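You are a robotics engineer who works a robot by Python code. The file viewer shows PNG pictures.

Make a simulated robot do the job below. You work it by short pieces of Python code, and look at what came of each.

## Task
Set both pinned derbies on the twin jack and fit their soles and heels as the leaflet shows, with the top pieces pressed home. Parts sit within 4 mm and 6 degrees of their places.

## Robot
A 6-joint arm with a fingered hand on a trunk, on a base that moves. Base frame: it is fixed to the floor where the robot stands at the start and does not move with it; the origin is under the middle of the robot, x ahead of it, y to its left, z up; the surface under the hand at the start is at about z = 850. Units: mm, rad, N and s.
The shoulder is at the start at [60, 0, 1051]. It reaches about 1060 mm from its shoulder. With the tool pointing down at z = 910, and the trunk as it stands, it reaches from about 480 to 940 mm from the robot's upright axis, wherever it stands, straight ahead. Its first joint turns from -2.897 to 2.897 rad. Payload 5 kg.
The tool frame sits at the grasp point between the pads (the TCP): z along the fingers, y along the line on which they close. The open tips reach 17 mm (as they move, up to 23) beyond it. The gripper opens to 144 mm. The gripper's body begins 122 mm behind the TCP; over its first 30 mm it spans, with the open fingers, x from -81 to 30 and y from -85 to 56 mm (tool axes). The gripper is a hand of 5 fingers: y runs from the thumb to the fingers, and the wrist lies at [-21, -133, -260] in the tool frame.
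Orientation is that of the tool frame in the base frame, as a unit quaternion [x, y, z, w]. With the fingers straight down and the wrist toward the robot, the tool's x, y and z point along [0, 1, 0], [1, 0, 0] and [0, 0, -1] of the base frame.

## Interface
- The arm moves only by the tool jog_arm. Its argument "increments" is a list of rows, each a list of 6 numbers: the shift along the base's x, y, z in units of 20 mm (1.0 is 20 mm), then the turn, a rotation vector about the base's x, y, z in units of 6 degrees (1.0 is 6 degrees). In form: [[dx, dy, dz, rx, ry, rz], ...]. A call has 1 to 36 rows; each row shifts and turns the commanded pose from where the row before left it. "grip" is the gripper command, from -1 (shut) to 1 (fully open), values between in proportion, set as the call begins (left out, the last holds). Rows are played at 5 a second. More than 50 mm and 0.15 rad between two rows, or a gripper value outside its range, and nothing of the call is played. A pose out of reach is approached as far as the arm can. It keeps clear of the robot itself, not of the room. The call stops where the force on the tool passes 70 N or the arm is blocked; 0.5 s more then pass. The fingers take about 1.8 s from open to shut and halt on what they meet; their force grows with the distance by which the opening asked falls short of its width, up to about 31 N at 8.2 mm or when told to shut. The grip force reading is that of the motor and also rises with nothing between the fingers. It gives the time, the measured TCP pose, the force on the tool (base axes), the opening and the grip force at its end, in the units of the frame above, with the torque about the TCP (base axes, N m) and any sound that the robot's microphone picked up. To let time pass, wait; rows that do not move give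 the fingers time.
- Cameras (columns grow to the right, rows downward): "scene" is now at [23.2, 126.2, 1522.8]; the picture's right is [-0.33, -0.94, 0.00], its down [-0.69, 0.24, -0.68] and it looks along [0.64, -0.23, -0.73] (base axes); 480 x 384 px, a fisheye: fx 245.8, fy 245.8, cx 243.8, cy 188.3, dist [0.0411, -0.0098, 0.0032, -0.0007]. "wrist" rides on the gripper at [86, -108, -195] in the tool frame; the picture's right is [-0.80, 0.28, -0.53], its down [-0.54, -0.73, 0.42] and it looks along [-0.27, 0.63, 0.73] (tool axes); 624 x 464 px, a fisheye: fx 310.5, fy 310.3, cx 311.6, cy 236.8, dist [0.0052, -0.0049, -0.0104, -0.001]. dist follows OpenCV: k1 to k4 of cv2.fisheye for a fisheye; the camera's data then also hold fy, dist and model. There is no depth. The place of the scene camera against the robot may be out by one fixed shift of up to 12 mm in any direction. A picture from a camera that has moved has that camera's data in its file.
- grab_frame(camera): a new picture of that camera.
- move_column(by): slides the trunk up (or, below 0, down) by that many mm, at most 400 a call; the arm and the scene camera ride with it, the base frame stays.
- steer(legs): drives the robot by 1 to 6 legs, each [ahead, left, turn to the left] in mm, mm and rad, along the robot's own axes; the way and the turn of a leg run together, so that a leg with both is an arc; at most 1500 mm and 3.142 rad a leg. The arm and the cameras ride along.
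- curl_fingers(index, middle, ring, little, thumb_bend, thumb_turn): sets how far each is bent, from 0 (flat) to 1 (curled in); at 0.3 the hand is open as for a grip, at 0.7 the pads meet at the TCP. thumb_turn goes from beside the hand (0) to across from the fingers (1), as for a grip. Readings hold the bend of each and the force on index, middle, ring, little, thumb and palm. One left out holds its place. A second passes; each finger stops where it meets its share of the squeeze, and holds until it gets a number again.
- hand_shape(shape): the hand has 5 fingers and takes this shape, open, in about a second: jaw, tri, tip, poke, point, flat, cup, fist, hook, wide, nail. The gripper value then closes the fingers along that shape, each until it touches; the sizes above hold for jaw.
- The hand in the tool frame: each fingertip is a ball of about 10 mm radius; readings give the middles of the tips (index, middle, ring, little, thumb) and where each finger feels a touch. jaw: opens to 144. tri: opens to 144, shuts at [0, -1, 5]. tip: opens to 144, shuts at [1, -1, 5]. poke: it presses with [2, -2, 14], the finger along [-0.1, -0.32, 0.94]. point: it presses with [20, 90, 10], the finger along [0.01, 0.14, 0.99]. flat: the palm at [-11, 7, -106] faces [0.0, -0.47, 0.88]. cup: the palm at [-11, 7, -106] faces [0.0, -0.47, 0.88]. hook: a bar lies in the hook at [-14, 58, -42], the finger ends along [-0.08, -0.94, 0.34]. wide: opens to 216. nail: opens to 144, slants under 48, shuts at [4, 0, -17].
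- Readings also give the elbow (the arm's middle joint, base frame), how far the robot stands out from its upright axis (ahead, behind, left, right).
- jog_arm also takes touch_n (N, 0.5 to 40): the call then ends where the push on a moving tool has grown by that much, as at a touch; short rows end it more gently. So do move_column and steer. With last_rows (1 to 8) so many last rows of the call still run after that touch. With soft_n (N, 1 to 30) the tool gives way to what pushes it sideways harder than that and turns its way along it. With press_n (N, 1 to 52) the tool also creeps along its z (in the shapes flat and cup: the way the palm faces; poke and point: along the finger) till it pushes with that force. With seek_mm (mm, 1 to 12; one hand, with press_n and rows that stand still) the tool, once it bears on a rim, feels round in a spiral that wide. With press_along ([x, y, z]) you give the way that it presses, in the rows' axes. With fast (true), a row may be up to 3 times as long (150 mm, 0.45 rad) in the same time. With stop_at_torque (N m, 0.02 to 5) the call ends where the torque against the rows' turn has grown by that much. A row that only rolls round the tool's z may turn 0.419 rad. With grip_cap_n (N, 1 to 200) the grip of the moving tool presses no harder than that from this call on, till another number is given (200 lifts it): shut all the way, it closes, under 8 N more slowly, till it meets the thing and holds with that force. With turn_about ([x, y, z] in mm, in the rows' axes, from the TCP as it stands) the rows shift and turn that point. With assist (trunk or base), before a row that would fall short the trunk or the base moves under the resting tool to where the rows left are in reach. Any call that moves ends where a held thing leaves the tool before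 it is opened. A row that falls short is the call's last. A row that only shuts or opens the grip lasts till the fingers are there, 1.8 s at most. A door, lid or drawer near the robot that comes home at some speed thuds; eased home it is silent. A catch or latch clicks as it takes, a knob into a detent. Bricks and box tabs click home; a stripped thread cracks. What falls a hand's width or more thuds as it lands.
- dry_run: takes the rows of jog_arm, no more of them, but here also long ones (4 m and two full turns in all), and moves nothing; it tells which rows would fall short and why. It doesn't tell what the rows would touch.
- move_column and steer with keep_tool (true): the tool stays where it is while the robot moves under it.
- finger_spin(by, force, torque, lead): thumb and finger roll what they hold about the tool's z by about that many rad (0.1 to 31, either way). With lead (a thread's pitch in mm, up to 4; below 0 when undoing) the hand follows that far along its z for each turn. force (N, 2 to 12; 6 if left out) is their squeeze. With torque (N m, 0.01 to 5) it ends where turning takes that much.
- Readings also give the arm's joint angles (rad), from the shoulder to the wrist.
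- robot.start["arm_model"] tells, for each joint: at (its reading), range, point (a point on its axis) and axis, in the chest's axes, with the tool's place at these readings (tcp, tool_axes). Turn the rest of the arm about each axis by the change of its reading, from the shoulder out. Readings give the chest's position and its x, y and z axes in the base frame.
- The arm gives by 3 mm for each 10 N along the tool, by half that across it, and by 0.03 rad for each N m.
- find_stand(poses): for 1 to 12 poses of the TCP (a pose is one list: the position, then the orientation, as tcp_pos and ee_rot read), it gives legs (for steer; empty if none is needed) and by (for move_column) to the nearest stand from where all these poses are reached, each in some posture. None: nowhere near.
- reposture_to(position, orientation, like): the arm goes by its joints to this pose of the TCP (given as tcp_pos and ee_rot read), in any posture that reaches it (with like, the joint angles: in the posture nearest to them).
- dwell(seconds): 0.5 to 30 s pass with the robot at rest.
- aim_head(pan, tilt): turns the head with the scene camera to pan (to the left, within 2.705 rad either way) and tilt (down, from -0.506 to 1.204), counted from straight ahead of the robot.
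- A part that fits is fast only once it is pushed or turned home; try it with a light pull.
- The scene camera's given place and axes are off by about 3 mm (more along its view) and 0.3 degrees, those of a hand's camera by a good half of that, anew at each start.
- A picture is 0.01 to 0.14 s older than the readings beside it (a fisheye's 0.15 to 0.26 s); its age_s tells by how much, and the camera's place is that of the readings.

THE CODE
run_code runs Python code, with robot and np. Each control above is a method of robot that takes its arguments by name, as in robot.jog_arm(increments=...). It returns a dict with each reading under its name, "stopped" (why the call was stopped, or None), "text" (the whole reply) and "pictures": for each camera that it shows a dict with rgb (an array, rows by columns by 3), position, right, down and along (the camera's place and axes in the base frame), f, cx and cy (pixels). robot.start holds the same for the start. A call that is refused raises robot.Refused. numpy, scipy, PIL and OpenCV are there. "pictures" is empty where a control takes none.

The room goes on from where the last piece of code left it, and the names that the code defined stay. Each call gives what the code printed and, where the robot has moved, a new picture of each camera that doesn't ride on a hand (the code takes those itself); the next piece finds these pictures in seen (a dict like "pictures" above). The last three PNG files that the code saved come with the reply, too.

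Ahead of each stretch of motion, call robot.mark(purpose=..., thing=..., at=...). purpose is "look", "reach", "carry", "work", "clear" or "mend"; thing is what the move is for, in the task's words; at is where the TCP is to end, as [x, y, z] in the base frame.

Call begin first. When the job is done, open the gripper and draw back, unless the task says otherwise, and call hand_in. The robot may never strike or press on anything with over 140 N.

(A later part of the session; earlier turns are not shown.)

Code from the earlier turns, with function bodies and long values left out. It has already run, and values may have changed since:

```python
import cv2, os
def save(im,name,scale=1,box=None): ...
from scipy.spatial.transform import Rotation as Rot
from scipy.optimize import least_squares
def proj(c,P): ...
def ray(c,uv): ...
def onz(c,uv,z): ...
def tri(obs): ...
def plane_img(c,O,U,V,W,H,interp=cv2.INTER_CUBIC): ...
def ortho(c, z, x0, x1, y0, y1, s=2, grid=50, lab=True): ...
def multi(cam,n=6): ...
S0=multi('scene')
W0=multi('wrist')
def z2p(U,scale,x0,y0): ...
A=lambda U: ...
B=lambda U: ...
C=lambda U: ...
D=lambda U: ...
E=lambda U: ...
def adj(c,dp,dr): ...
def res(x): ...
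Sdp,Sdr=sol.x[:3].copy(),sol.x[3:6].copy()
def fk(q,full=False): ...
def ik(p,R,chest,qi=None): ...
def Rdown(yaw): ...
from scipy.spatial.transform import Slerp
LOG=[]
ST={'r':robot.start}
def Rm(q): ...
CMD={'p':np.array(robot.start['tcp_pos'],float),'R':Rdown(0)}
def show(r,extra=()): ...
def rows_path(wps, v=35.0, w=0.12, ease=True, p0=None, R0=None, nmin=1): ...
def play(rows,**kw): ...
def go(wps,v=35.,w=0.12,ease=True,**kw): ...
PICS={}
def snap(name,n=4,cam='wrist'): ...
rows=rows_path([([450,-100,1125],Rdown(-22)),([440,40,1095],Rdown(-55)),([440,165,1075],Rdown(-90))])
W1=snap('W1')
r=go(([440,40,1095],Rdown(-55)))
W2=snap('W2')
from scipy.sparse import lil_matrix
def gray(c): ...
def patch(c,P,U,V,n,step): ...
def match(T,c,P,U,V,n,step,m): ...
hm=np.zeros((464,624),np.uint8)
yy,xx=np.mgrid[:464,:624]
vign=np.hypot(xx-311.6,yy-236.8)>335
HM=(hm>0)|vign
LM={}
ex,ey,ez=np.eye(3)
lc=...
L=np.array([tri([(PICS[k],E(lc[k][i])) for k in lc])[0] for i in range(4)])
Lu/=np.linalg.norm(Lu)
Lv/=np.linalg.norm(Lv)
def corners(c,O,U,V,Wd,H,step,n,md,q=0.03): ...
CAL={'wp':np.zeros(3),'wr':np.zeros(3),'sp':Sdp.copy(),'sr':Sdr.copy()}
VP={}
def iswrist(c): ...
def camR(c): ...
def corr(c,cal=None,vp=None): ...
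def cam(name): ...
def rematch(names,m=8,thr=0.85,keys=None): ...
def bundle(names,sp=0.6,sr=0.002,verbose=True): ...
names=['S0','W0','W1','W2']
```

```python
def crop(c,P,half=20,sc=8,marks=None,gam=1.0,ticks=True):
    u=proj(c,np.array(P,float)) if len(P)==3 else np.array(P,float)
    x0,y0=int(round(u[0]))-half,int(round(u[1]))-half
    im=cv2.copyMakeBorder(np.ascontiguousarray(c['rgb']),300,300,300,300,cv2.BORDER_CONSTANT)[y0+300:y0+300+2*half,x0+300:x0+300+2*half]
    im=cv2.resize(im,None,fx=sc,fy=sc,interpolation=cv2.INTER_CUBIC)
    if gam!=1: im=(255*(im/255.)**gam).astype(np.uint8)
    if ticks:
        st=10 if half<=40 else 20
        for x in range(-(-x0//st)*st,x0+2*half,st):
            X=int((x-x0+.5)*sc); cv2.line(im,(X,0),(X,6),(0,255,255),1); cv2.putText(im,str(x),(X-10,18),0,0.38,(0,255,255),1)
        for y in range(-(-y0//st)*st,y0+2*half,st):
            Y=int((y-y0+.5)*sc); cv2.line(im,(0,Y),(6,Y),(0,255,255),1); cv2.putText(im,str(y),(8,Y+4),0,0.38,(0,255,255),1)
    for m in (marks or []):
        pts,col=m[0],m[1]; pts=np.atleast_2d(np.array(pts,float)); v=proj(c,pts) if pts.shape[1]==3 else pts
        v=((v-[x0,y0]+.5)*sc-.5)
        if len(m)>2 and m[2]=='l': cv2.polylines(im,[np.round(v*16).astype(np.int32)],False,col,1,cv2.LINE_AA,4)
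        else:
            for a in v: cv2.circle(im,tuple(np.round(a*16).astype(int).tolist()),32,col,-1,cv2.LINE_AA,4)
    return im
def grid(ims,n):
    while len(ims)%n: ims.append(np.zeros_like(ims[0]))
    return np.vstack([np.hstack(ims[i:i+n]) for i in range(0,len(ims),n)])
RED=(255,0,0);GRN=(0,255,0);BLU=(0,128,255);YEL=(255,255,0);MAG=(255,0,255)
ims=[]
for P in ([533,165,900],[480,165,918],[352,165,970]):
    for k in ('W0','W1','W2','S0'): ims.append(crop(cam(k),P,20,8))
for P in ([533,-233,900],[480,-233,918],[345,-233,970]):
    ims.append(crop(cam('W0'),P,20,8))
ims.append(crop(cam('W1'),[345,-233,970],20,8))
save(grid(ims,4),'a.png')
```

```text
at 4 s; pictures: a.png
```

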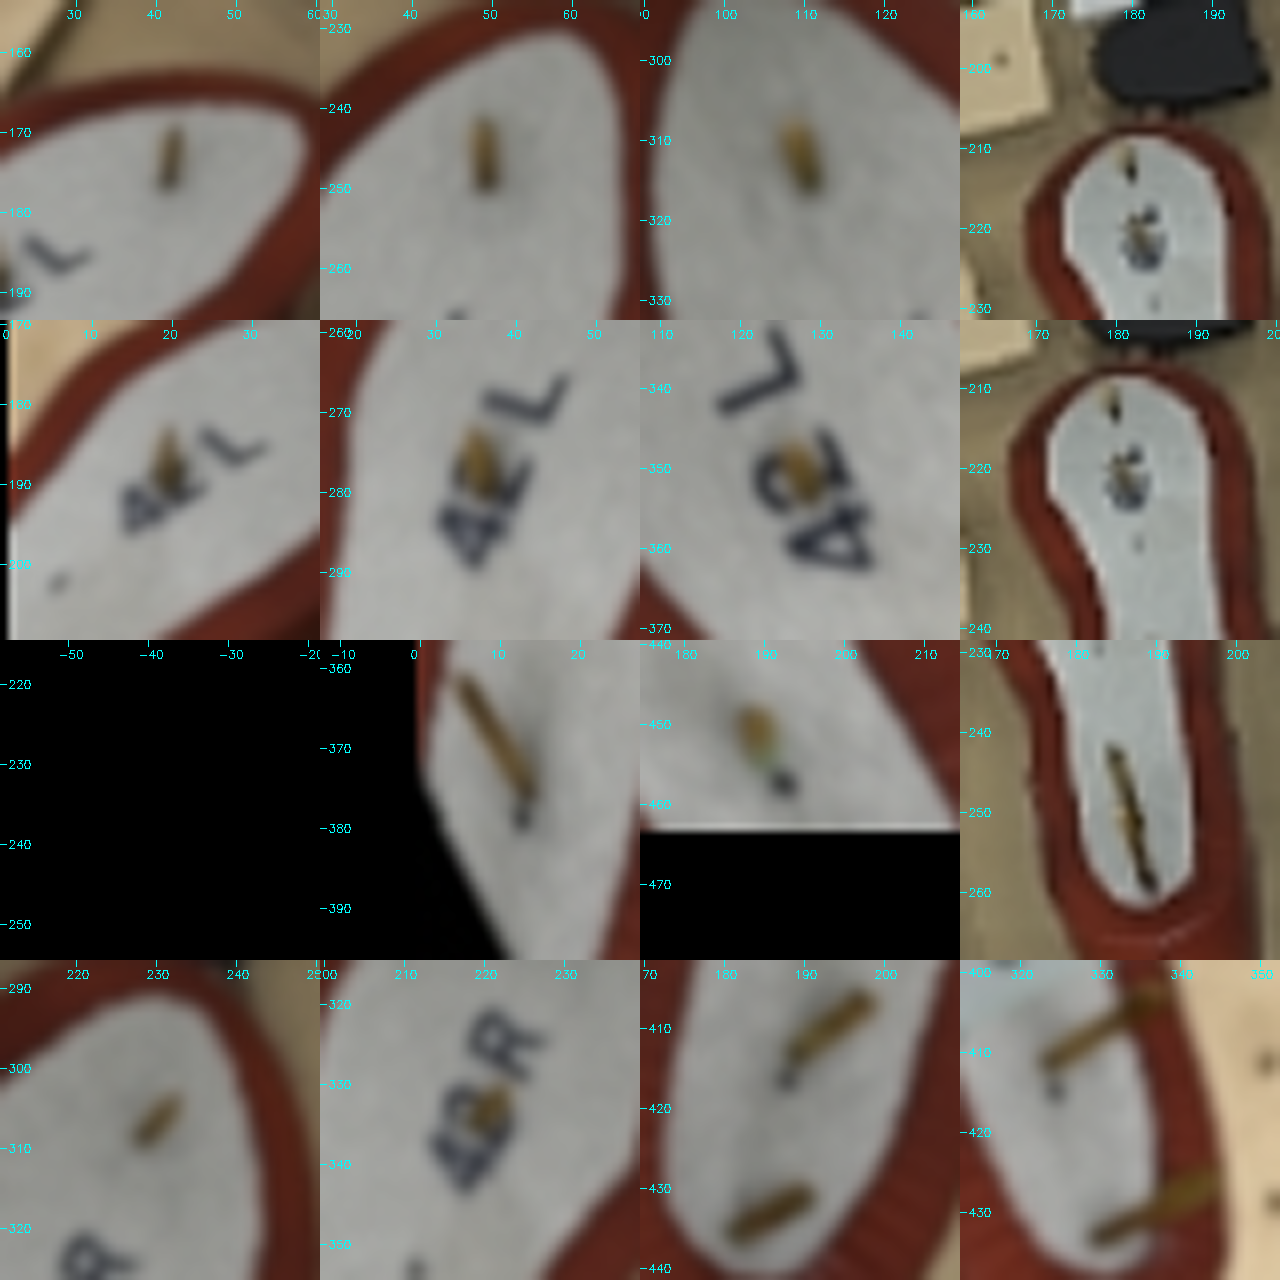

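```python
def cpx(c,P,half,sc,XY):
    u=proj(c,np.array(P,float)) if len(P)==3 else np.array(P,float)
    x0,y0=int(round(u[0]))-half,int(round(u[1]))-half
    return z2p(np.array(XY)%(2*half*sc),sc,x0,y0)
def T(lst,P,half=20,sc=8):
    Q,e=tri([(cam(k),cpx(cam(k),P,half,sc,xy)) for k,xy in lst]); return Q.round(1),e
print('L1 base',T([('W0',(169,186)),('W1',(487,187)),('W2',(810,184))],[533,165,900]))
print('L1 top',T([('W0',(175,128)),('W1',(483,120)),('W2',(793,125))],[533,165,900]))
print('L2 base',T([('W0',(167,487)),('W1',(484,490)),('W2',(810,495))],[480,165,918]))
print('L2 top',T([('W0',(171,430)),('W1',(474,432)),('W2',(795,447))],[480,165,918]))
print('L3 base',T([('W1',(530,793)),('W2',(764,757))],[352,165,970]))
print('L3 top',T([('W1',(461,678)),('W2',(754,718)),('S0',(1114,750))],[352,165,970]))
print('Ltack',T([('W1',(522,820)),('W2',(784,784))],[352,165,970]))
print('R3 base',T([('W0',(797,1056)),('W1',(1048,1061))],[345,-233,970]))
print('R3 top',T([('W0',(866,1000)),('W1',(1160,997))],[345,-233,970]))
print('R4 base',T([('W0',(738,1232)),('W1',(1099,1237))],[345,-233,970]))
print('R4 top',T([('W0',(806,1195)),('W1',(1215,1182))],[345,-233,970]))
print('Rtack',T([('W0',(788,1080)),('W1',(1056,1092))],[345,-233,970]))
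C1=lambda U:z2p(U,7,70,220)
print('spindleL tip',tri([(cam('W0'),A((75,692))),(cam('W1'),C1((371,1432)))]))
print('spindleR tip',tri([(cam('W0'),A((348,907))),(cam('W1'),C1((1038,1490)))]))
print('padL',[onz(cam('W1'),C1(u),888).round(1) for u in[(298,1226),(456,1249),(453,1563),(294,1537)]])
print('padR',[onz(cam('W1'),C1(u),888).round(1) for u in[(923,1298),(1076,1311),(1080,1600),(929,1598)]])
print('restL FL',tri([(cam('W0'),A((297,155))),(cam('W1'),C1((268,213)))]))
print('restL NR',tri([(cam('W0'),A((440,310))),(cam('W1'),C1((722,408)))]))
print('restR NL',tri([(cam('W0'),A((514,355))),(cam('W1'),C1((897,440)))]))
print('restR NR',tri([(cam('W0'),A((714,497))),(cam('W1'),C1((1318,520)))]))
print('cheek top',tri([(cam('W0'),A((478,238))),(cam('W1'),C1((792,256)))]),tri([(cam('W0'),A((535,278))),(cam('W1'),C1((929,286)))]))
ims=[ortho(cam(k),z,270,620,-170,230,1.8) for k,z in (('W1',888),('W1',940),('W2',925),('W0',940))]
save(grid(ims,2),'a.png')
```

```text
L1 base (array([531.9, 165.2, 892.7]), [array([-0.3,  0.2]), array([ 0.1, -0.1]), array([-0.1, -0.3])])
L1 top (array([537.4, 164.9, 908.1]), [array([-0., -0.]), array([0. , 0.1]), array([-0., -0.])])
L2 base (array([479.6, 164.9, 916. ]), [array([-0.3,  0.2]), array([0.1, 0.1]), array([-0.2, -0.6])])
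L2 top (array([484.9, 164.6, 929.6]), [array([-0.3,  0.2]), array([ 0.1, -0.1]), array([-0.1, -0.3])])
L3 base (array([354.5, 164.6, 948.6]), [array([-0.1,  0.2]), array([-0.1, -0.3])])
L3 top (array([367.6, 164.6, 979.3]), [array([0.6, 0.9]), array([-0.2, -0.2]), array([-0.4, -0.2])])
Ltack (array([350.5, 164.8, 951.3]), [array([-0.1,  0.1]), array([-0. , -0.1])])
R3 base (array([ 355. , -232.6,  948.2]), [array([ 0.2, -0.3]), array([-0. ,  0.3])])
R3 top (array([ 366.9, -231.7,  982.5]), [array([-0.,  0.]), array([ 0., -0.])])
R4 base (array([ 324.2, -232.1,  961.6]), [array([ 0. , -0.1]), array([-0. ,  0.1])])
R4 top (array([ 335.7, -232.3,  993.5]), [array([-0.1,  0.1]), array([ 0. , -0.1])])
Rtack (array([ 350.1, -232.2,  951. ]), [array([-0. ,  0.1]), array([ 0. , -0.1])])
spindleL tip (array([328.24128793,  27.5971205 , 915.75370512]), [array([ 0.1, -0.1]), array([-0. ,  0.1])])
spindleR tip (array([328.12299256, -94.06974399, 912.02136405]), [array([-0.2,  0.2]), array([ 0. , -0.3])])
padL [array([361.9,  42.7, 888. ]), array([362.5,  12.4, 888. ]), array([301.4,  12.7, 888. ]), array([301.8,  42.9, 888. ])]
padR [array([362.8, -78. , 888. ]), array([ 361.8, -109. ,  888. ]), array([ 301.5, -108.9,  888. ]), array([301.7, -78.6, 888. ])]
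restL FL (array([533.10749411,  71.57471023, 943.11572102]), [array([ 0.3, -0.3]), array([-0.1,  0.5])])
restL NR (array([515.40614398, -17.43123702, 949.12693053]), [array([-0.1,  0.1]), array([ 0. , -0.2])])
restR NL (array([516.42543526, -49.94712475, 950.75112865]), [array([-0.4,  0.6]), array([ 0.2, -0.8])])
restR NR (array([ 517.894109  , -136.41347856,  943.37174733]), [array([-0. ,  0.1]), array([ 0. , -0.1])])
cheek top (array([532.30245143, -21.83061557, 981.04190285]), [array([ 0.1, -0.2]), array([-0.1,  0.2])]) (array([532.96381068, -46.45304251, 980.02761549]), [array([ 0.1, -0.2]), array([-0.1,  0.2])])
at 4 s; pictures: a.png
```

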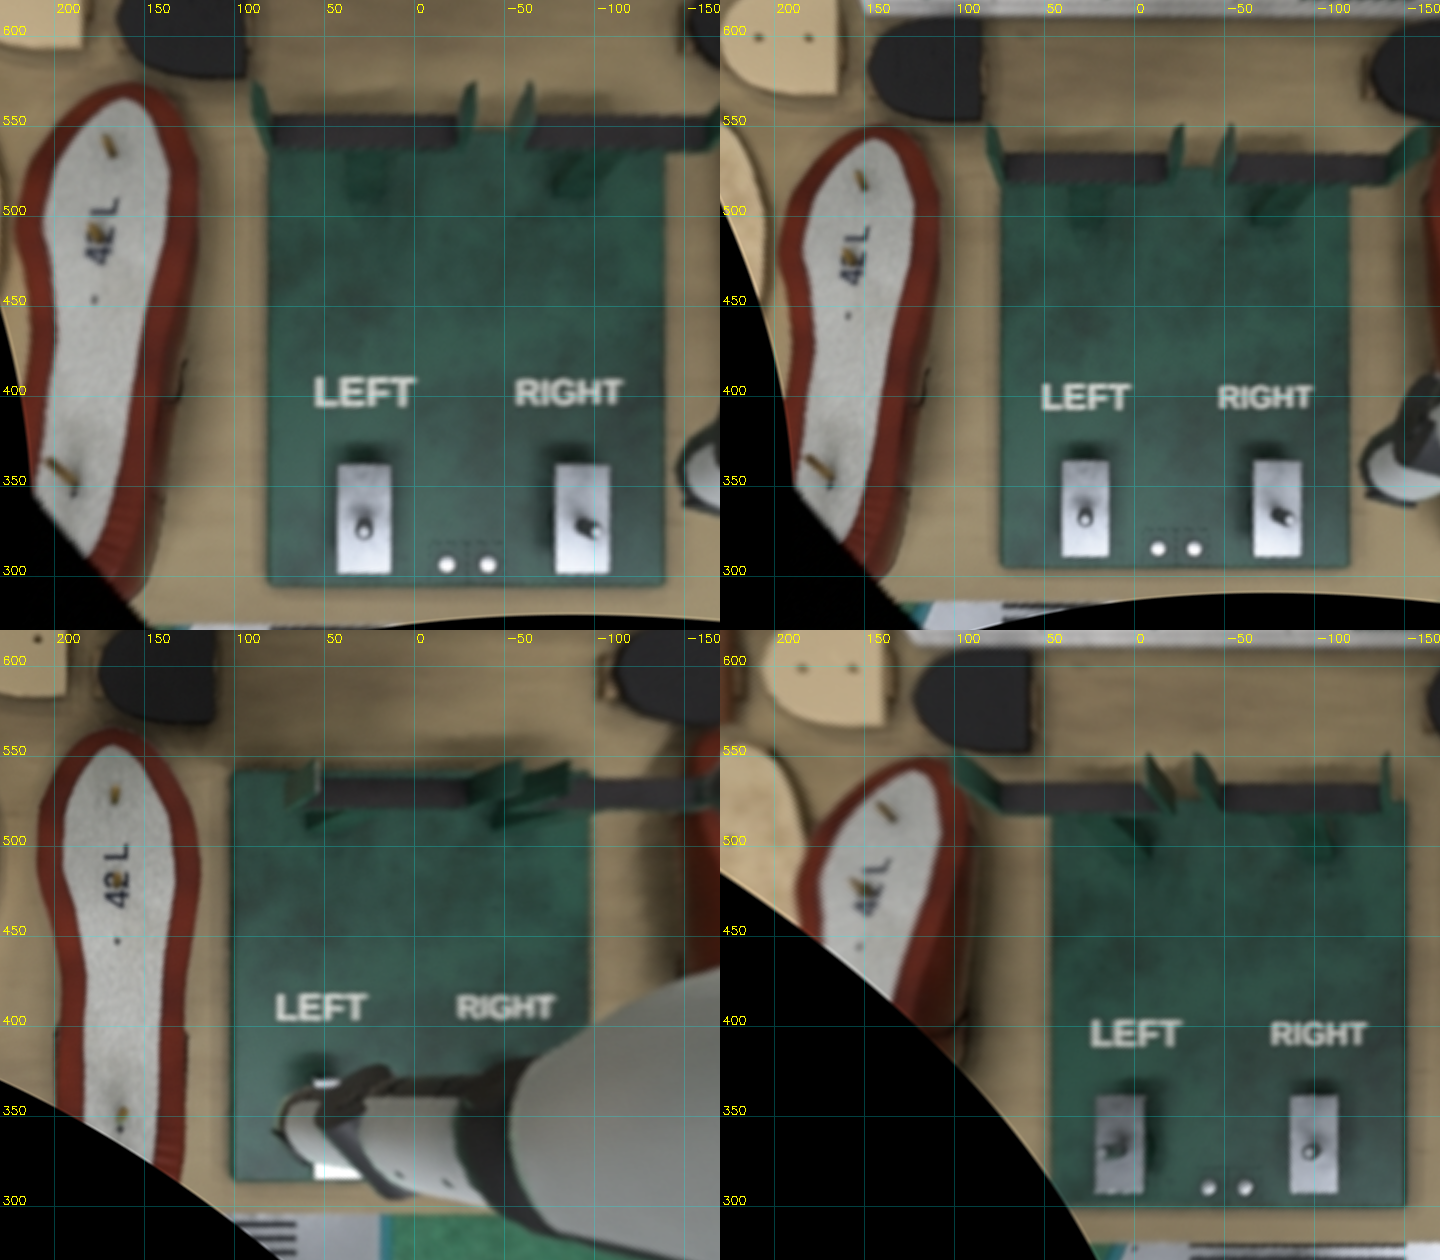

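```python
LP=np.array([l['P'] for k,l in LM.items() if k.startswith('lf') and len(l['obs'])>=3])
Lc=LP.mean(0); Ln=np.linalg.svd(LP-Lc)[2][2]; Ln*=np.sign(Ln[2]); print(Lc,Ln,np.std((LP-Lc)@Ln))
def onplane(c,uv,P0,N):
    d=ray(c,uv); t=((P0-c['position'])@N)/(d@N); return c['position']+np.asarray(t)[...,None]*d
for k in lc: print(k,[onplane(cam(k),E(u),Lc,Ln).round(1) for u in lc[k]])
Lu=np.cross([0,0,1.],Ln); Lu/=np.linalg.norm(Lu); Lu*=-np.sign(Lu[1]); Lv=np.cross(Lu,Ln); Lv*=-np.sign(Lv[2])
L0=onplane(cam('W1'),E(lc['W1'][0]),Lc,Ln)
def leaf(a0,b0,w,h,s,ks):
    return np.mean([plane_img(cam(k),L0+Lu*a0+Lv*b0,Lu/s,Lv/s,int(w*s),int(h*s)).astype(float) for k in ks],0)
top=leaf(275,205,120,95,10,['W0','W1','W2'])
save((255*(top/255)**0.7).astype(np.uint8),'a.png')
im=np.hstack([ortho(cam('W2'),862,440,850,170,400,3,grid=50),ortho(cam('W0'),862,270,680,-440,-210,3,grid=50)])
save(im,'b.png')
```

```text
[ 752.31246245  -18.53799656 1003.87458117] [-8.67421937e-01 -5.53474577e-04  4.97572986e-01] 0.20058281822310092
W0 [array([ 816.6,  176.2, 1116.1]), array([ 815.4, -247.2, 1113.7]), array([ 665.4, -241.7,  852.2]), array([665.7, 177. , 853.2])]
W1 [array([ 817. ,  177.3, 1116.9]), array([ 815.8, -246.4, 1114.3]), array([ 666.5, -246.5,  854.1]), array([665.3, 178.5, 852.5])]
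W2 [array([ 816.7,  179. , 1116.3]), array([ 815.9, -246.8, 1114.5]), array([ 665.3, -246.6,  852. ]), array([665.4, 178.9, 852.6])]
at 4 s; pictures: a.png, b.png
```

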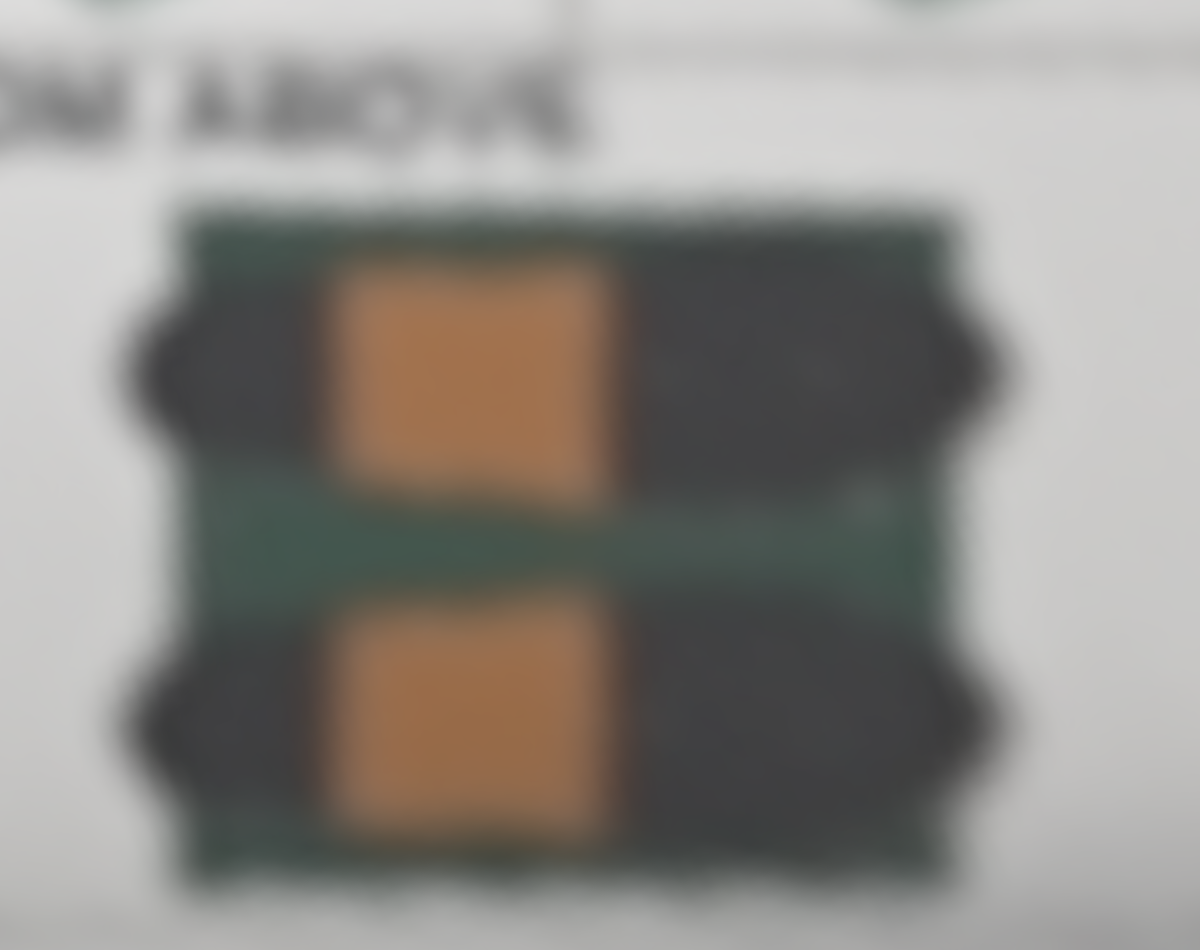

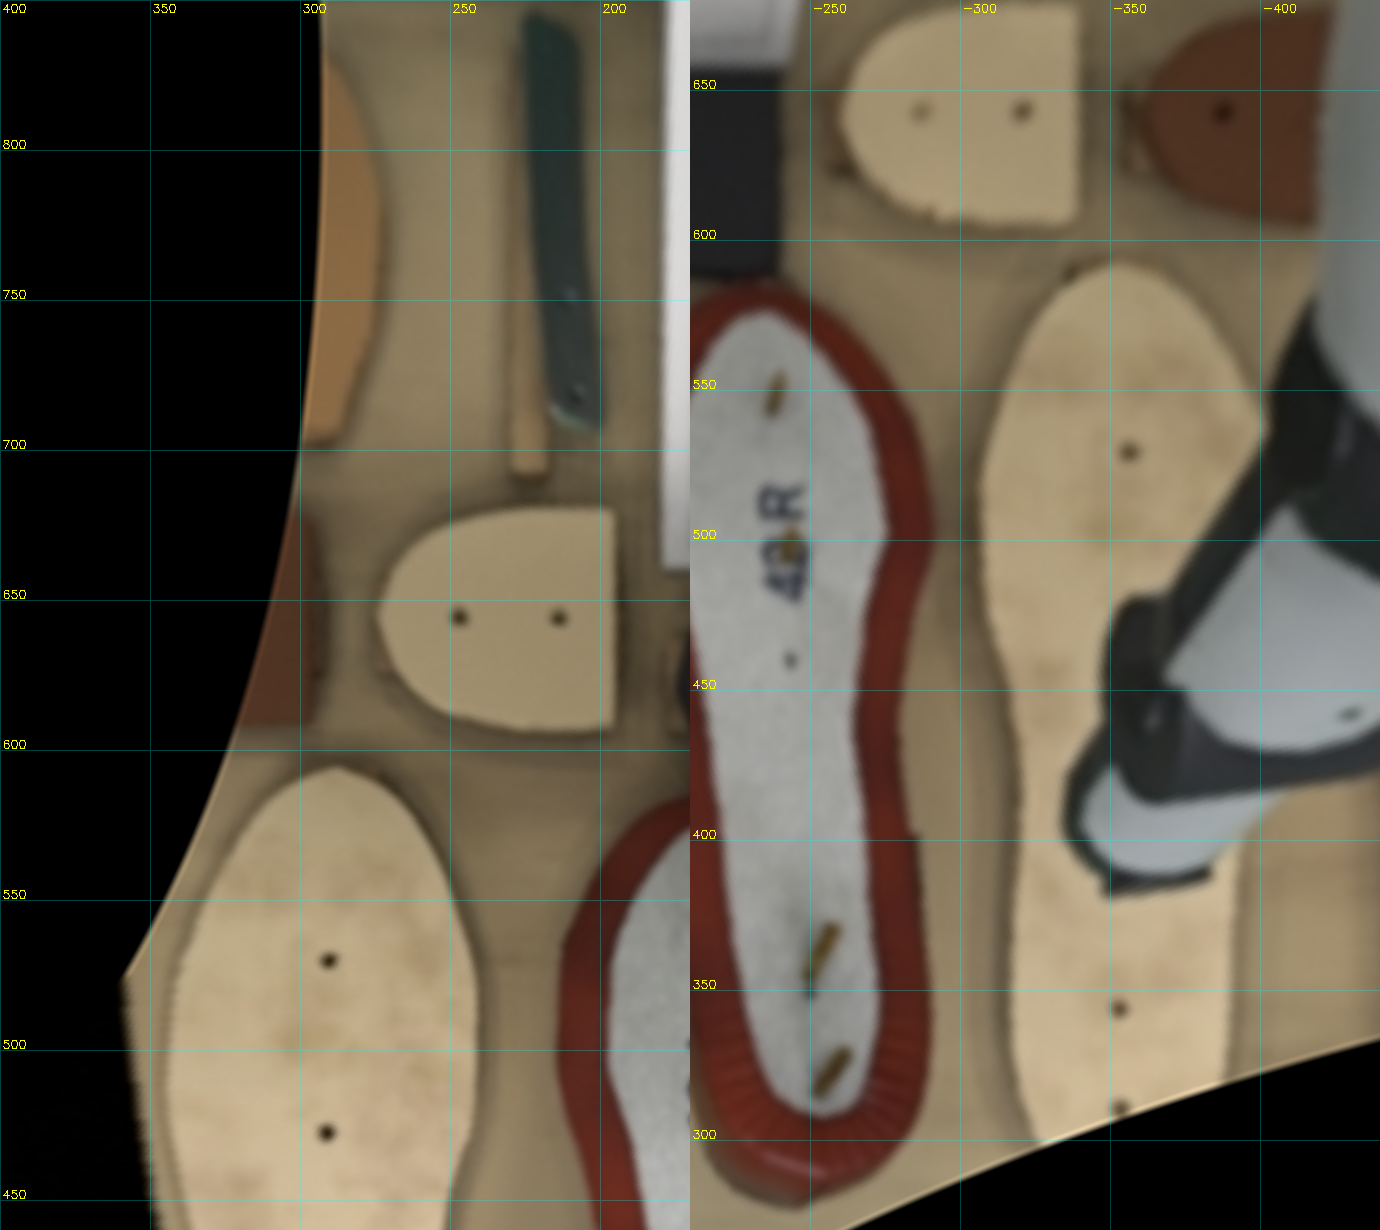

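```python
def Ry(d): return Rot.from_euler('y',d,degrees=True).as_matrix()
def Rx(d): return Rot.from_euler('x',d,degrees=True).as_matrix()
def Rz(d): return Rot.from_euler('z',d,degrees=True).as_matrix()
def G(op): return float(np.clip(op/72-1,-1,1))
RL=Ry(19.7); OL=np.array([354.7,164.8,948.4])
gp=OL+RL@np.array([70,-1.2,-25]); gR=RL@Rdown(-90)
print(gp)
wps=[([455,135,1060],Ry(12)@Rdown(-82)),(gp+RL@[0,0,85],gR)]
rows=rows_path(wps)
print(robot.dry_run(increments=np.vstack([rows,np.r_[RL@[0,0,-85]/20,0,0,0]]).tolist())['text'])
robot.mark(purpose='reach',thing='left derby',at=gp.round(0).tolist())
r=play(rows,grip=G(112)); show(r,['fingertips']); print(CMD['p'])
W3=snap('W3'); W3['mask']=HM; save(W3,'w.png',2)
```

```text
[412.17555668 163.6        901.26656829]
every row is in reach
fingertips at the last pose, as now bent (base frame): [[418.0, 84.0, 894.0], [394.0, 83.0, 902.0], [374.0, 82.0, 915.0], [363.0, 85.0, 948.0], [410.0, 248.0, 899.0]]
stopped: None | tcp_pos: [439.8, 166.4, 981.7] | ee_rot: [0.985, 0.0, -0.17, 0.0] | wrist_force: [-0.1, -1.1, -0.4] | torque: [0.01, 0.02, 0.04] | opening: 111.1 | grasp_force: 0.0 | fingertips: [[7.0, 66.3, 5.9], [-16.8, 66.2, 5.7], [-39.0, 66.8, -0.2], [-60.3, 66.3, -20.6], [0.0, -67.5, 3.7]]
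[440.82865364 163.6        981.2915646 ]
at 7 s; pictures: scene, w.png
```

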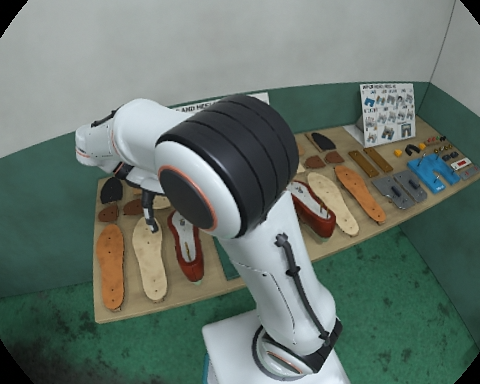

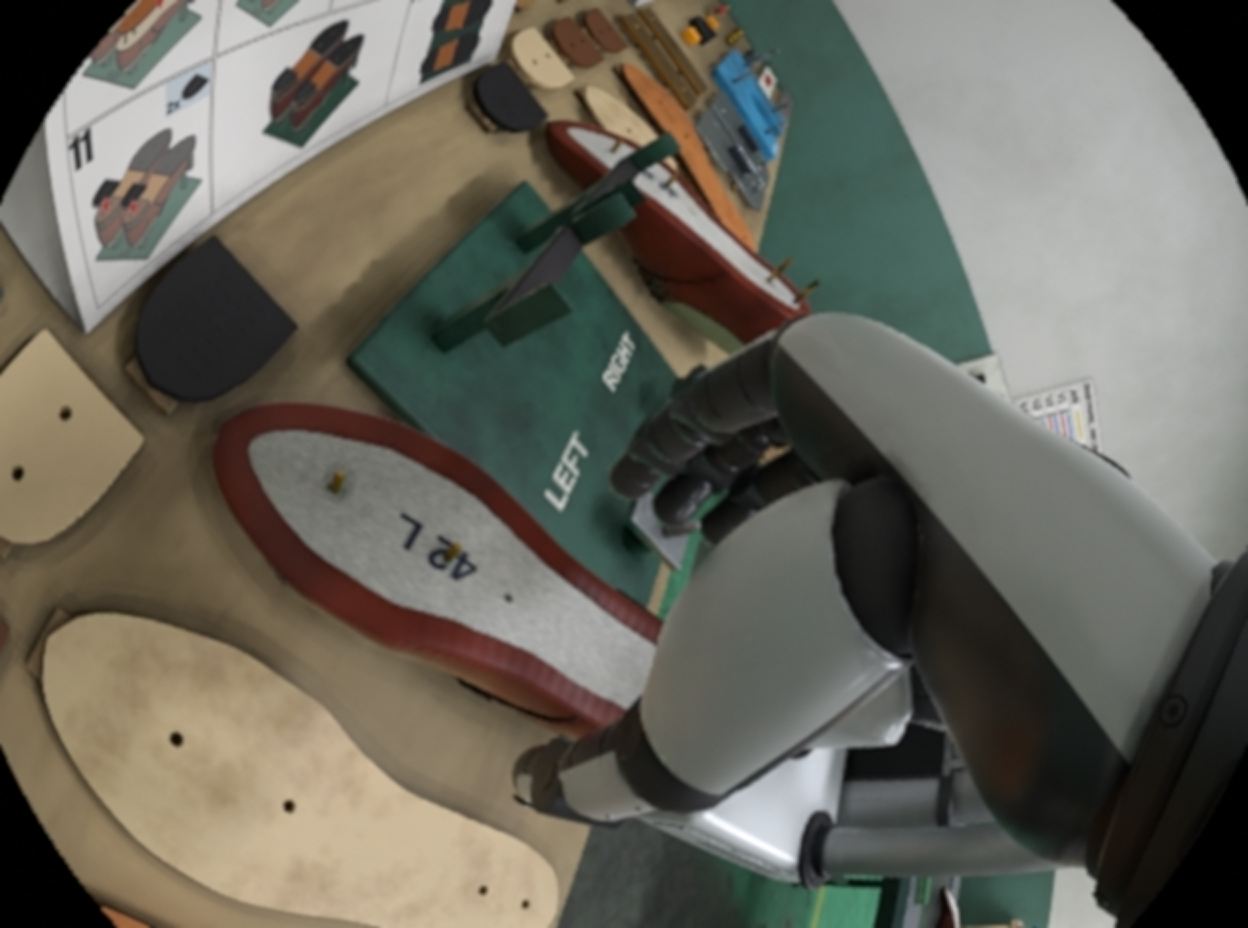

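```python
def addlm(k,P,U=ex,V=ey,n=12,step=0.8): LM[k]=dict(P=np.array(P,float),U=np.array(U,float),V=np.array(V,float),n=n,step=step,obs={})
addlm('Lm3',[343.5,287,860]); addlm('Lm4',[310.5,287,860]); addlm('Rm3',[343.5,-353,860]); addlm('Rm4',[310.5,-353.5,860])
addlm('plFL',[557,86,858.7]); addlm('plFR',[557,-153,858.7])
del LM['h14']
for k in('h20','h21'): LM[k]['U']=RL@ex
addlm('Ltxt1',OL+RL@[145,0,11.5],RL@ex); addlm('Ltxt2',OL+RL@[115,0,11],RL@ex)
names=['S0','W0','W1','W2','W3']
rematch(names,10); bundle(names,verbose=False); rematch(names,4); bundle(names)
for k,l in LM.items():
    if 'W3' in l['obs'] and k[:2]!='lf': print(k,l['P'].round(1),list(l['obs']))
def tcp_of(name):
    # corrected TCP pose for a wrist picture
    c=PICS[name]; v=VP.get(name,np.zeros(6)); Rt=camR(c)@RTC.T
    U_,_,Vt=np.linalg.svd(Rt); Rt=U_@Vt
    return np.array(c['r']['tcp_pos'])+v[:3],Rot.from_rotvec(v[3:]).as_matrix()@Rt
RTC=np.mean([Rm(PICS[k]['r']['ee_rot']).T@camR(PICS[k]) for k in('W1','W2','W3')]+[Rm(robot.start['ee_rot']).T@camR(W0)],0); U_,_,Vt=np.linalg.svd(RTC); RTC=U_@Vt
print(RTC.round(4),[ (tcp_of(k)[1].T@(PICS[k]['position']-PICS[k]['r']['tcp_pos'])).round(1) for k in('W1','W2','W3')])
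save(W3,'a.png',8,(260,40,420,190))
ims=[plane_img(cam(k),OL+RL@[250,70,8],RL@[0,-1/3,0],RL@[-1/3,0,0],420,990) for k in('W1','W2','W3')]
save(np.hstack(ims),'b.png')
```

```text
{'wp': array([ 0.72, -0.97,  2.1 ]), 'wr': array([0.18, 0.07, 0.05]), 'sp': array([ 8.27, -4.62, -8.37]), 'sr': array([0.1 , 0.14, 0.1 ])}
S0 77 med 0.05 [ 0.05 -0.03 -0.05] [0.02 0.02 0.02]
W0 91 med 0.02 [ 0.38  0.76 -0.42] [ 0.16  0.06 -0.09]
W1 85 med 0.02 [-0.91 -0.72  0.9 ] [-0.1  -0.09 -0.03]
W2 78 med 0.02 [ 1.02 -0.81  0.49] [-0.2  -0.01  0.12]
W3 29 med 0.03 [-0.54  0.79 -0.92] [ 0.16 -0.02 -0.06]
h0 [404.5  43.9 864. ] ['W1', 'S0', 'W0', 'W2', 'W3']
h1 [404.3   5.5 863.9] ['W1', 'S0', 'W0', 'W2', 'W3']
h2 [404.9 -74.6 863.7] ['W1', 'W0', 'W2', 'W3']
h3 [ 404.6 -110.1  863.6] ['W1', 'S0', 'W0', 'W2', 'W3']
h7 [641.3 215.5 866.1] ['W3', 'W0', 'W1', 'W2']
h8 [ 644.1 -285.4  865.8] ['W0', 'S0', 'W1', 'W2', 'W3']
h9 [ 643.8 -317.1  865.3] ['W0', 'W1', 'W2', 'W3']
h11 [528.4 286.5 872. ] ['W3', 'W2']
h12 [474.1 285.7 874.1] ['W3', 'S0', 'W2']
h13 [ 473.  -358.7  860. ] ['W3']
h15 [ 473.3 -496.6  861. ] ['W3']
h16 [604.7 196.8 864.1] ['W3', 'S0', 'W0', 'W1', 'W2']
h17 [674.4 196.5 866.2] ['W3', 'S0', 'W0', 'W1', 'W2']
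h18 [ 608.3 -336.8  864.6] ['W0', 'S0', 'W3']
h19 [ 679.1 -337.3  864.9] ['W0', 'W2', 'W3']
h20 [449.5 165.8 927.4] ['W3', 'W1', 'W2']
h22 [365.2  37.6 892.4] ['W1', 'S0', 'W0', 'W3']
h32 [ 643.  -383.3  865.6] ['W0', 'W2', 'W3']
Lm3 [347.1 284.6 864.7] ['W3', 'S0']
Lm4 [315.4 284.5 865.2] ['W3', 'S0']
plFL [554.9  82.7 854.8] ['W3', 'W2']
Ltxt1 [496.  165.3 914.7] ['W3', 'W1', 'W2']
Ltxt2 [468.1 165.4 923.9] ['W3', 'S0', 'W0', 'W1', 'W2']
[[-0.7965 -0.5421 -0.2678]
 [ 0.2838 -0.7263  0.6261]
 [-0.5339  0.4226  0.7323]] [array([  85.9, -106.1, -195.2]), array([  86.8, -107.4, -194.1]), array([  87.4, -109.3, -196.9])]
at 7 s; pictures: a.png, b.png
```

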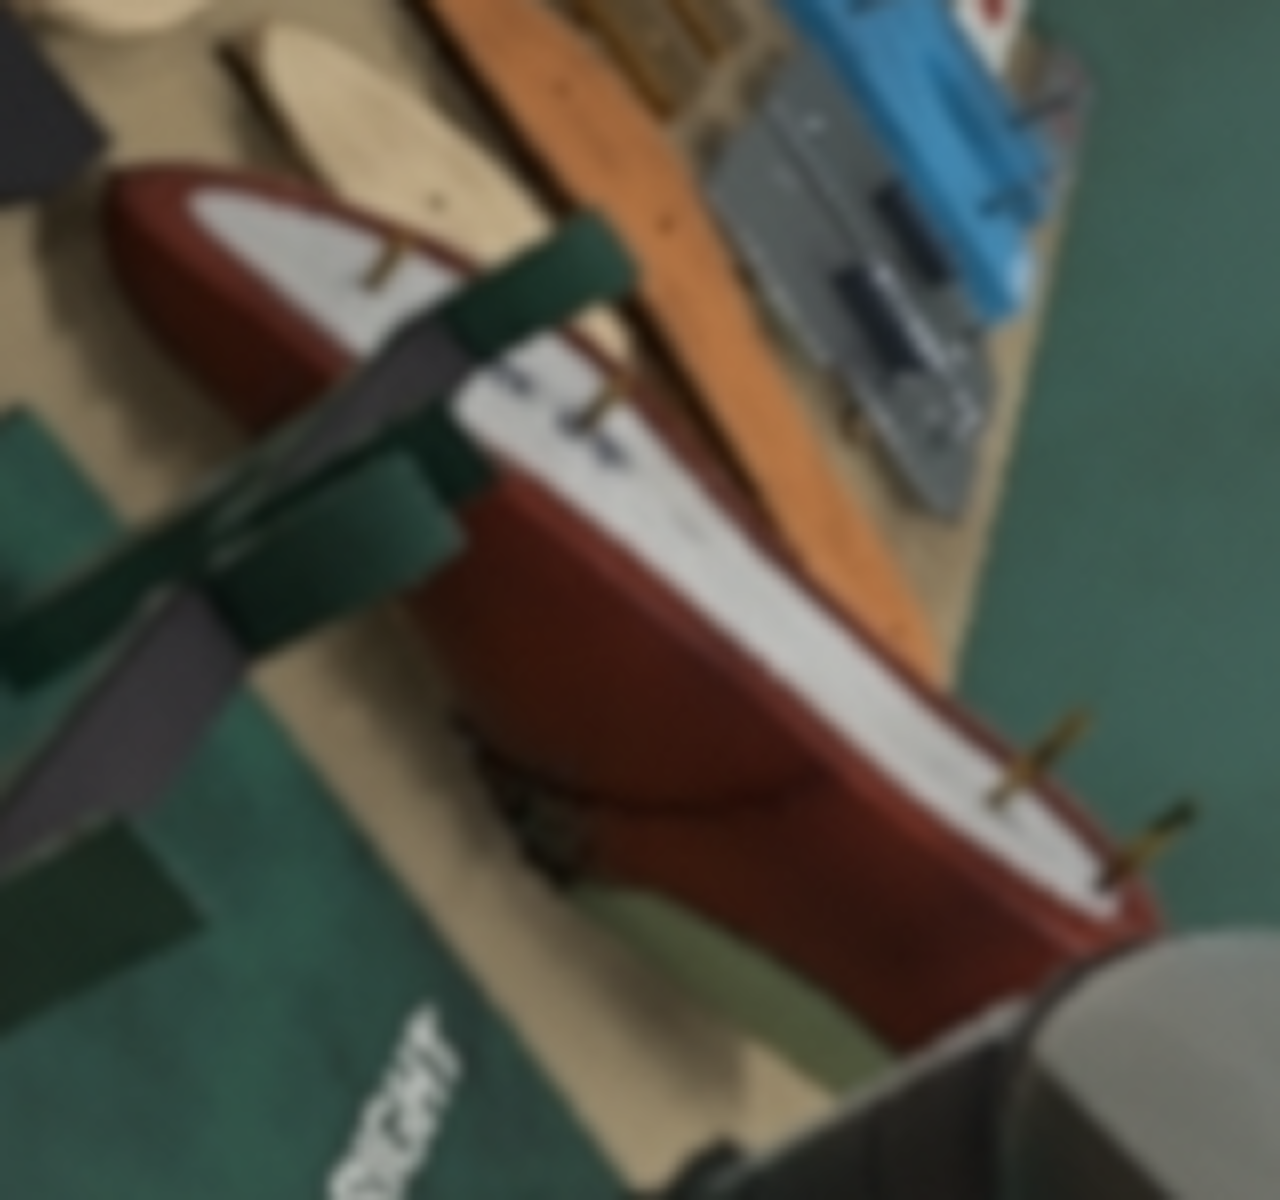

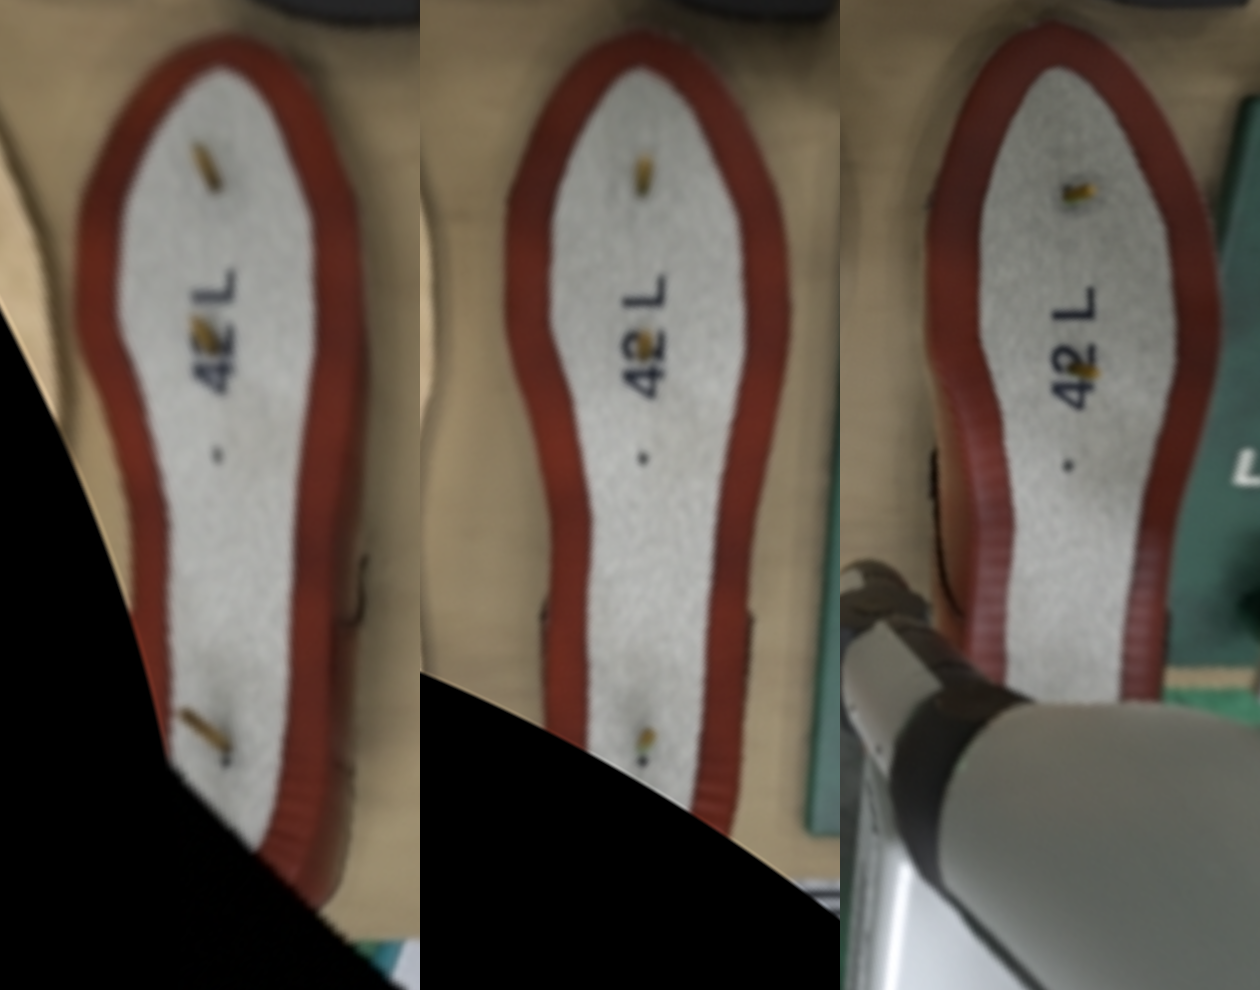

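```python
r=robot.grab_frame(camera='wrist'); print(r['text']); print(r.keys()); c=r['pictures']['wrist']; print(c['position'],camR(c))
print(W3['position'],camR(W3))
print(open('now.json').read()[:1500] if False else '')
for rows,kw,rr in LOG:
    q=np.array(rr['joint angles']); p_,R_=fk(q); CA=np.array(rr['chest axes']).T
    print(rr['tcp_pos'],(CA@p_+rr['chest position']).round(1),rr['chest position'])
for k in('W1','W2','W3'):
    c=PICS[k]; Rt=camR(c)@RTC.T; print(k,(c['position']-Rt@[86.2,-107.6,-195.1]).round(1), np.degrees(Rot.from_matrix(Rt@Rm(c['r']['ee_rot']).T).as_rotvec()).round(2))
```

```text
taken
dict_keys(['stopped', 'text', 'taken', 'pictures'])
[ 588.3  275.2 1138.1] [[-0.5716 -0.652  -0.4982]
 [-0.2825  0.7264 -0.6265]
 [ 0.7704 -0.2174 -0.5994]]
[ 588.3  275.2 1138.1] [[-0.5716 -0.652  -0.4982]
 [-0.2825  0.7264 -0.6265]
 [ 0.7704 -0.2174 -0.5994]]

[449.3, -98.2, 1124.7] [ 447.8  -98.9 1124.1] [-1.0, -0.4, 1050.0]
[439.8, 41.8, 1096.9] [ 439.5   43.  1096.9] [-0.1, 1.3, 1051.8]
[439.8, 166.4, 981.7] [439.6 165.1 983.6] [0.4, 0.4, 1051.5]
W1 [ 450.3  -98.7 1124.5] [-0.07  0.06 -0.01]
W2 [ 440.1   42.7 1095.4] [ 0.04 -0.03 -0.02]
W3 [441.6 167.5 983.3] [-0.07  0.   -0.03]
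at 7 s; pictures: none, as the robot has not moved
```

```python
TC=np.array([86.2,-107.6,-195.1])
def fuse(c):
    # average the independent position readings for a wrist picture
    if 'pos_raw' not in c: c['pos_raw']=c['position'].copy()
    Rt=camR(c)@RTC.T
    c['position']=(c['pos_raw']+np.array(c['r']['tcp_pos'])+Rt@TC)/2
    c['tcp']=c['position']-Rt@TC
W0['r']={k:v for k,v in robot.start.items() if k!='pictures'}; W0['r']['tcp_pos']=[461.5,-235.3,1163.4]
for k in('W0','W1','W2','W3'): fuse(PICS[k])
def snap(name,n=4,cam='wrist'):
    c=multi(cam,n); c['r']={k:v for k,v in ST['r'].items() if k!='pictures'}; c['cmd']=(CMD['p'].copy(),CMD['R'].copy()); PICS[name]=c
    if cam=='wrist': fuse(c); c['mask']=HM
    return c
def tcp_of(name):
    c=PICS[name]; v=VP.get(name,np.zeros(6)); Rt=camR(c)@RTC.T
    U_,_,Vt=np.linalg.svd(Rt); Rt=U_@Vt
    return c['tcp']+v[:3],Rot.from_rotvec(v[3:]).as_matrix()@Rt
oldcams={k:cam(k) for k in names}
bundle(names)
for k in('h0','h3','h4','h5','h22','h26','h20','h6','h8','h11'): print(k,LM[k]['P'].round(1))
MAN={
'L1b':[('W0',(41.7,176.8)),('W1',(49.4,249.9)),('W2',(110.8,315.6))],
'L1t':[('W0',(42.4,169.6)),('W1',(48.9,241.6)),('W2',(108.7,308.2))],
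'spL':[('W0',A((75,692))),('W1',C1((371,1432)))],'spR':[('W0',A((348,907))),('W1',C1((1038,1490)))],
'Ltack':[('W1',(12.8,379.1)),('W2',(192.5,457.5))],'L3b':[('W1',(13.8,375.7)),('W2',(190.1,454.2))],
'R3b':[('W0',(188.2,413.6)),('W1',(323.6,411.2)),('W3',z2p((993,802),8,260,40))],
'R3t':[('W0',(197.8,406.6)),('W1',(337.6,403.2)),('W3',z2p((1086,710),8,260,40))],
'R4b':[('W0',(181.8,435.6)),('W1',(329.9,433.2)),('W3',z2p((1106,885),8,260,40))],
'R4t':[('W0',(190.3,430.9)),('W1',(344.4,426.3)),('W3',z2p((1192,805),8,260,40))],
'R1b':[('W0',(228.6,309.2)),('W3',z2p((370,287),8,260,40))],
'R1t':[('W0',(232.7,304.0)),('W3',z2p((410,238),8,260,40))],
}
MP={}
for k,v in MAN.items():
    MP[k],e=tri([(cam(n),u) for n,u in v]); print(k,MP[k].round(1),e)
c=cam('W3')
for u in[(575,893),(640,945),(740,1035),(850,1100),(115,230),(140,310),(255,430)]: print(onplane(c,z2p(u,8,260,40),np.array([0,MP['R3b'][1]+10,0]),ey).round(1))
print(onplane(cam('S0'),C((790,947)),np.array([0,163.5,0]),ey))
print(tcp_of('W3')[0],CMD['p'])
```

```text
{'wp': array([ 1.05, -0.  ,  1.51]), 'wr': array([0.16, 0.07, 0.05]), 'sp': array([ 6.11, -4.52, -7.66]), 'sr': array([0.11, 0.16, 0.1 ])}
S0 77 med 0.06 [ 0.03 -0.03 -0.04] [0.02 0.02 0.02]
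W0 91 med 0.02 [ 0.34  0.71 -0.23] [ 0.18  0.05 -0.08]
W1 85 med 0.02 [-0.84 -0.77  0.92] [-0.09 -0.09 -0.03]
W2 78 med 0.02 [ 0.86 -0.61 -0.08] [-0.2   0.02  0.12]
W3 29 med 0.03 [-0.4   0.7  -0.57] [ 0.14 -0.03 -0.06]
h0 [402.8  43.9 863.5]
h3 [ 402.9 -110.3  863.2]
h4 [302.7 -23.2 864.7]
h5 [303.6 -47.6 865.1]
h22 [363.5  37.6 892. ]
h26 [363.3 -82.2 892.2]
h20 [447.9 166.1 927. ]
h6 [640.8 243.9 866.2]
h8 [ 642.8 -285.9  865.3]
h11 [527.  286.9 871.6]
L1b [531.  161.3 896.7] [array([-0.3,  0.2]), array([ 0.2, -0.1]), array([-0.1, -0.3])]
L1t [536.4 161.  911.9] [array([ 0. , -0.1]), array([0. , 0.1]), array([-0.,  0.])]
spL [329.7  24.9 919.6] [array([ 0.1, -0.1]), array([-0. ,  0.1])]
spR [329.7 -95.5 915.9] [array([-0.2,  0.2]), array([ 0. , -0.3])]
Ltack [351.6 160.7 954.4] [array([-0.,  0.]), array([-0. , -0.1])]
L3b [355.5 160.5 951.9] [array([-0.1,  0.2]), array([-0.1, -0.3])]
R3b [ 356.6 -231.4  953.4] [array([ 0.6, -0.6]), array([-0.1,  0.3]), array([0.1, 0.4])]
R3t [ 368.6 -232.5  984.1] [array([0.5, 0. ]), array([-0.3, -0.4]), array([0.2, 0.4])]
R4b [ 326.3 -231.4  967. ] [array([-0.1, -0.3]), array([ 0.5, -0.1]), array([-0.1,  0.3])]
R4t [ 337.5 -232.8  995.2] [array([0.2, 0.2]), array([-0.3, -0.3]), array([0.1, 0.1])]
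R1b [ 530.6 -231.9  897.6] [array([ 0.1, -0.1]), array([0. , 0.1])]
R1t [ 535.5 -231.4  912.7] [array([-0.1,  0.1]), array([-0. , -0.1])]
[ 382.  -221.4  853.6]
[ 362.5 -221.4  859.9]
[ 329.5 -221.4  868.5]
[ 301.3 -221.4  884. ]
[ 573.8 -221.4  861.9]
[ 555.7 -221.4  854.4]
[ 518.2 -221.4  858.8]
[296.90627005 163.5        864.73800681]
[440.31440523 167.65273958 981.93980261] [440.82865364 163.6        981.2915646 ]
at 7 s; pictures: none, as the robot has not moved
```

```python
CMD['p']=tcp_of('W3')[0]-[0,0.4,0]
OL=np.array([355.6,160.7,952.5])
gp=OL+RL@np.array([68,-1.2,-24])
robot.mark(purpose='reach',thing='left derby',at=gp.round(0).tolist())
r=go([(gp+RL@[0,0,50],gR),(gp,gR)],v=22); show(r); print(CMD['p'])
W4=snap('W4'); save(W4,'w4.png',2)
r=play(np.zeros((1,6)),grip=-1); show(r,['finger forces','fingertips','bend']); print(r['text'])
W5=snap('W5'); save(W5,'w5.png',2)
```

```text
stopped: None | tcp_pos: [412.0, 157.5, 908.3] | ee_rot: [0.985, 0.0, -0.17, 0.001] | wrist_force: [0.7, -0.2, -0.6] | torque: [0.05, 0.0, -0.03] | opening: 111.1 | grasp_force: 0.0
[411.52971085 159.5        906.98222935]
stopped: None | tcp_pos: [410.5, 158.5, 907.5] | ee_rot: [0.985, 0.002, -0.17, 0.0] | wrist_force: [-0.4, 1.0, 0.8] | torque: [0.13, 0.03, 0.13] | opening: 58.2 | grasp_force: 30.6 | finger forces: [15.4, 9.1, 4.1, 0.8, 29.8, 0.1] | fingertips: [[7.5, 42.7, 5.9], [-16.5, 38.8, 5.2], [-38.8, 38.6, 0.9], [-60.7, 39.6, -17.3], [1.6, -41.1, 3.8]] | bend: [0.52, 0.54, 0.54, 0.56, 0.55, 1.0]
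clock: 10.9
tcp_pos: [410.5, 158.5, 907.5]
ee_rot: [0.985, 0.002, -0.17, 0.0]
wrist_force: [-0.4, 1.0, 0.8]
mean force: [-0.24, 0.19, 0.05]
torque: [0.13, 0.03, 0.13]
opening: 58.2
grasp_force: 30.6
shape: jaw
bend: [0.52, 0.54, 0.54, 0.56, 0.55, 1.0]
finger forces: [15.4, 9.1, 4.1, 0.8, 29.8, 0.1]
fingertips: [[7.5, 42.7, 5.9], [-16.5, 38.8, 5.2], [-38.8, 38.6, 0.9], [-60.7, 39.6, -17.3], [1.6, -41.1, 3.8]]
touch: [[8.8, 36.5, 3.9], [-15.3, 31.9, 4.1], [-38.0, 31.4, -0.2], [-60.4, 31.5, -18.3], [0.7, -32.7, 2.8]]
joint angles: [-0.607, 0.337, 0.0, 1.866, -0.97, 1.922, 1.552]
elbow: [187.7, 89.1, 1372.7]
joints allow a turn about the tool's z of: [2.094, -3.84]
trunk travel left (down, up): [-460.0, 130.0]
robot x, y, heading: [-0.4, -1.7, -0.003]
stands out: [583.0, 319.0, 346.0, 319.0]
chest position: [0.4, 0.6, 1051.5]
chest axes: [[1.0, 0.0001, -0.0008], [-0.0001, 1.0, -0.0012], [0.0008, 0.0012, 1.0]]
head pan, tilt: [-0.342, 0.82]
at 11 s; pictures: scene, w4.png, w5.png
```

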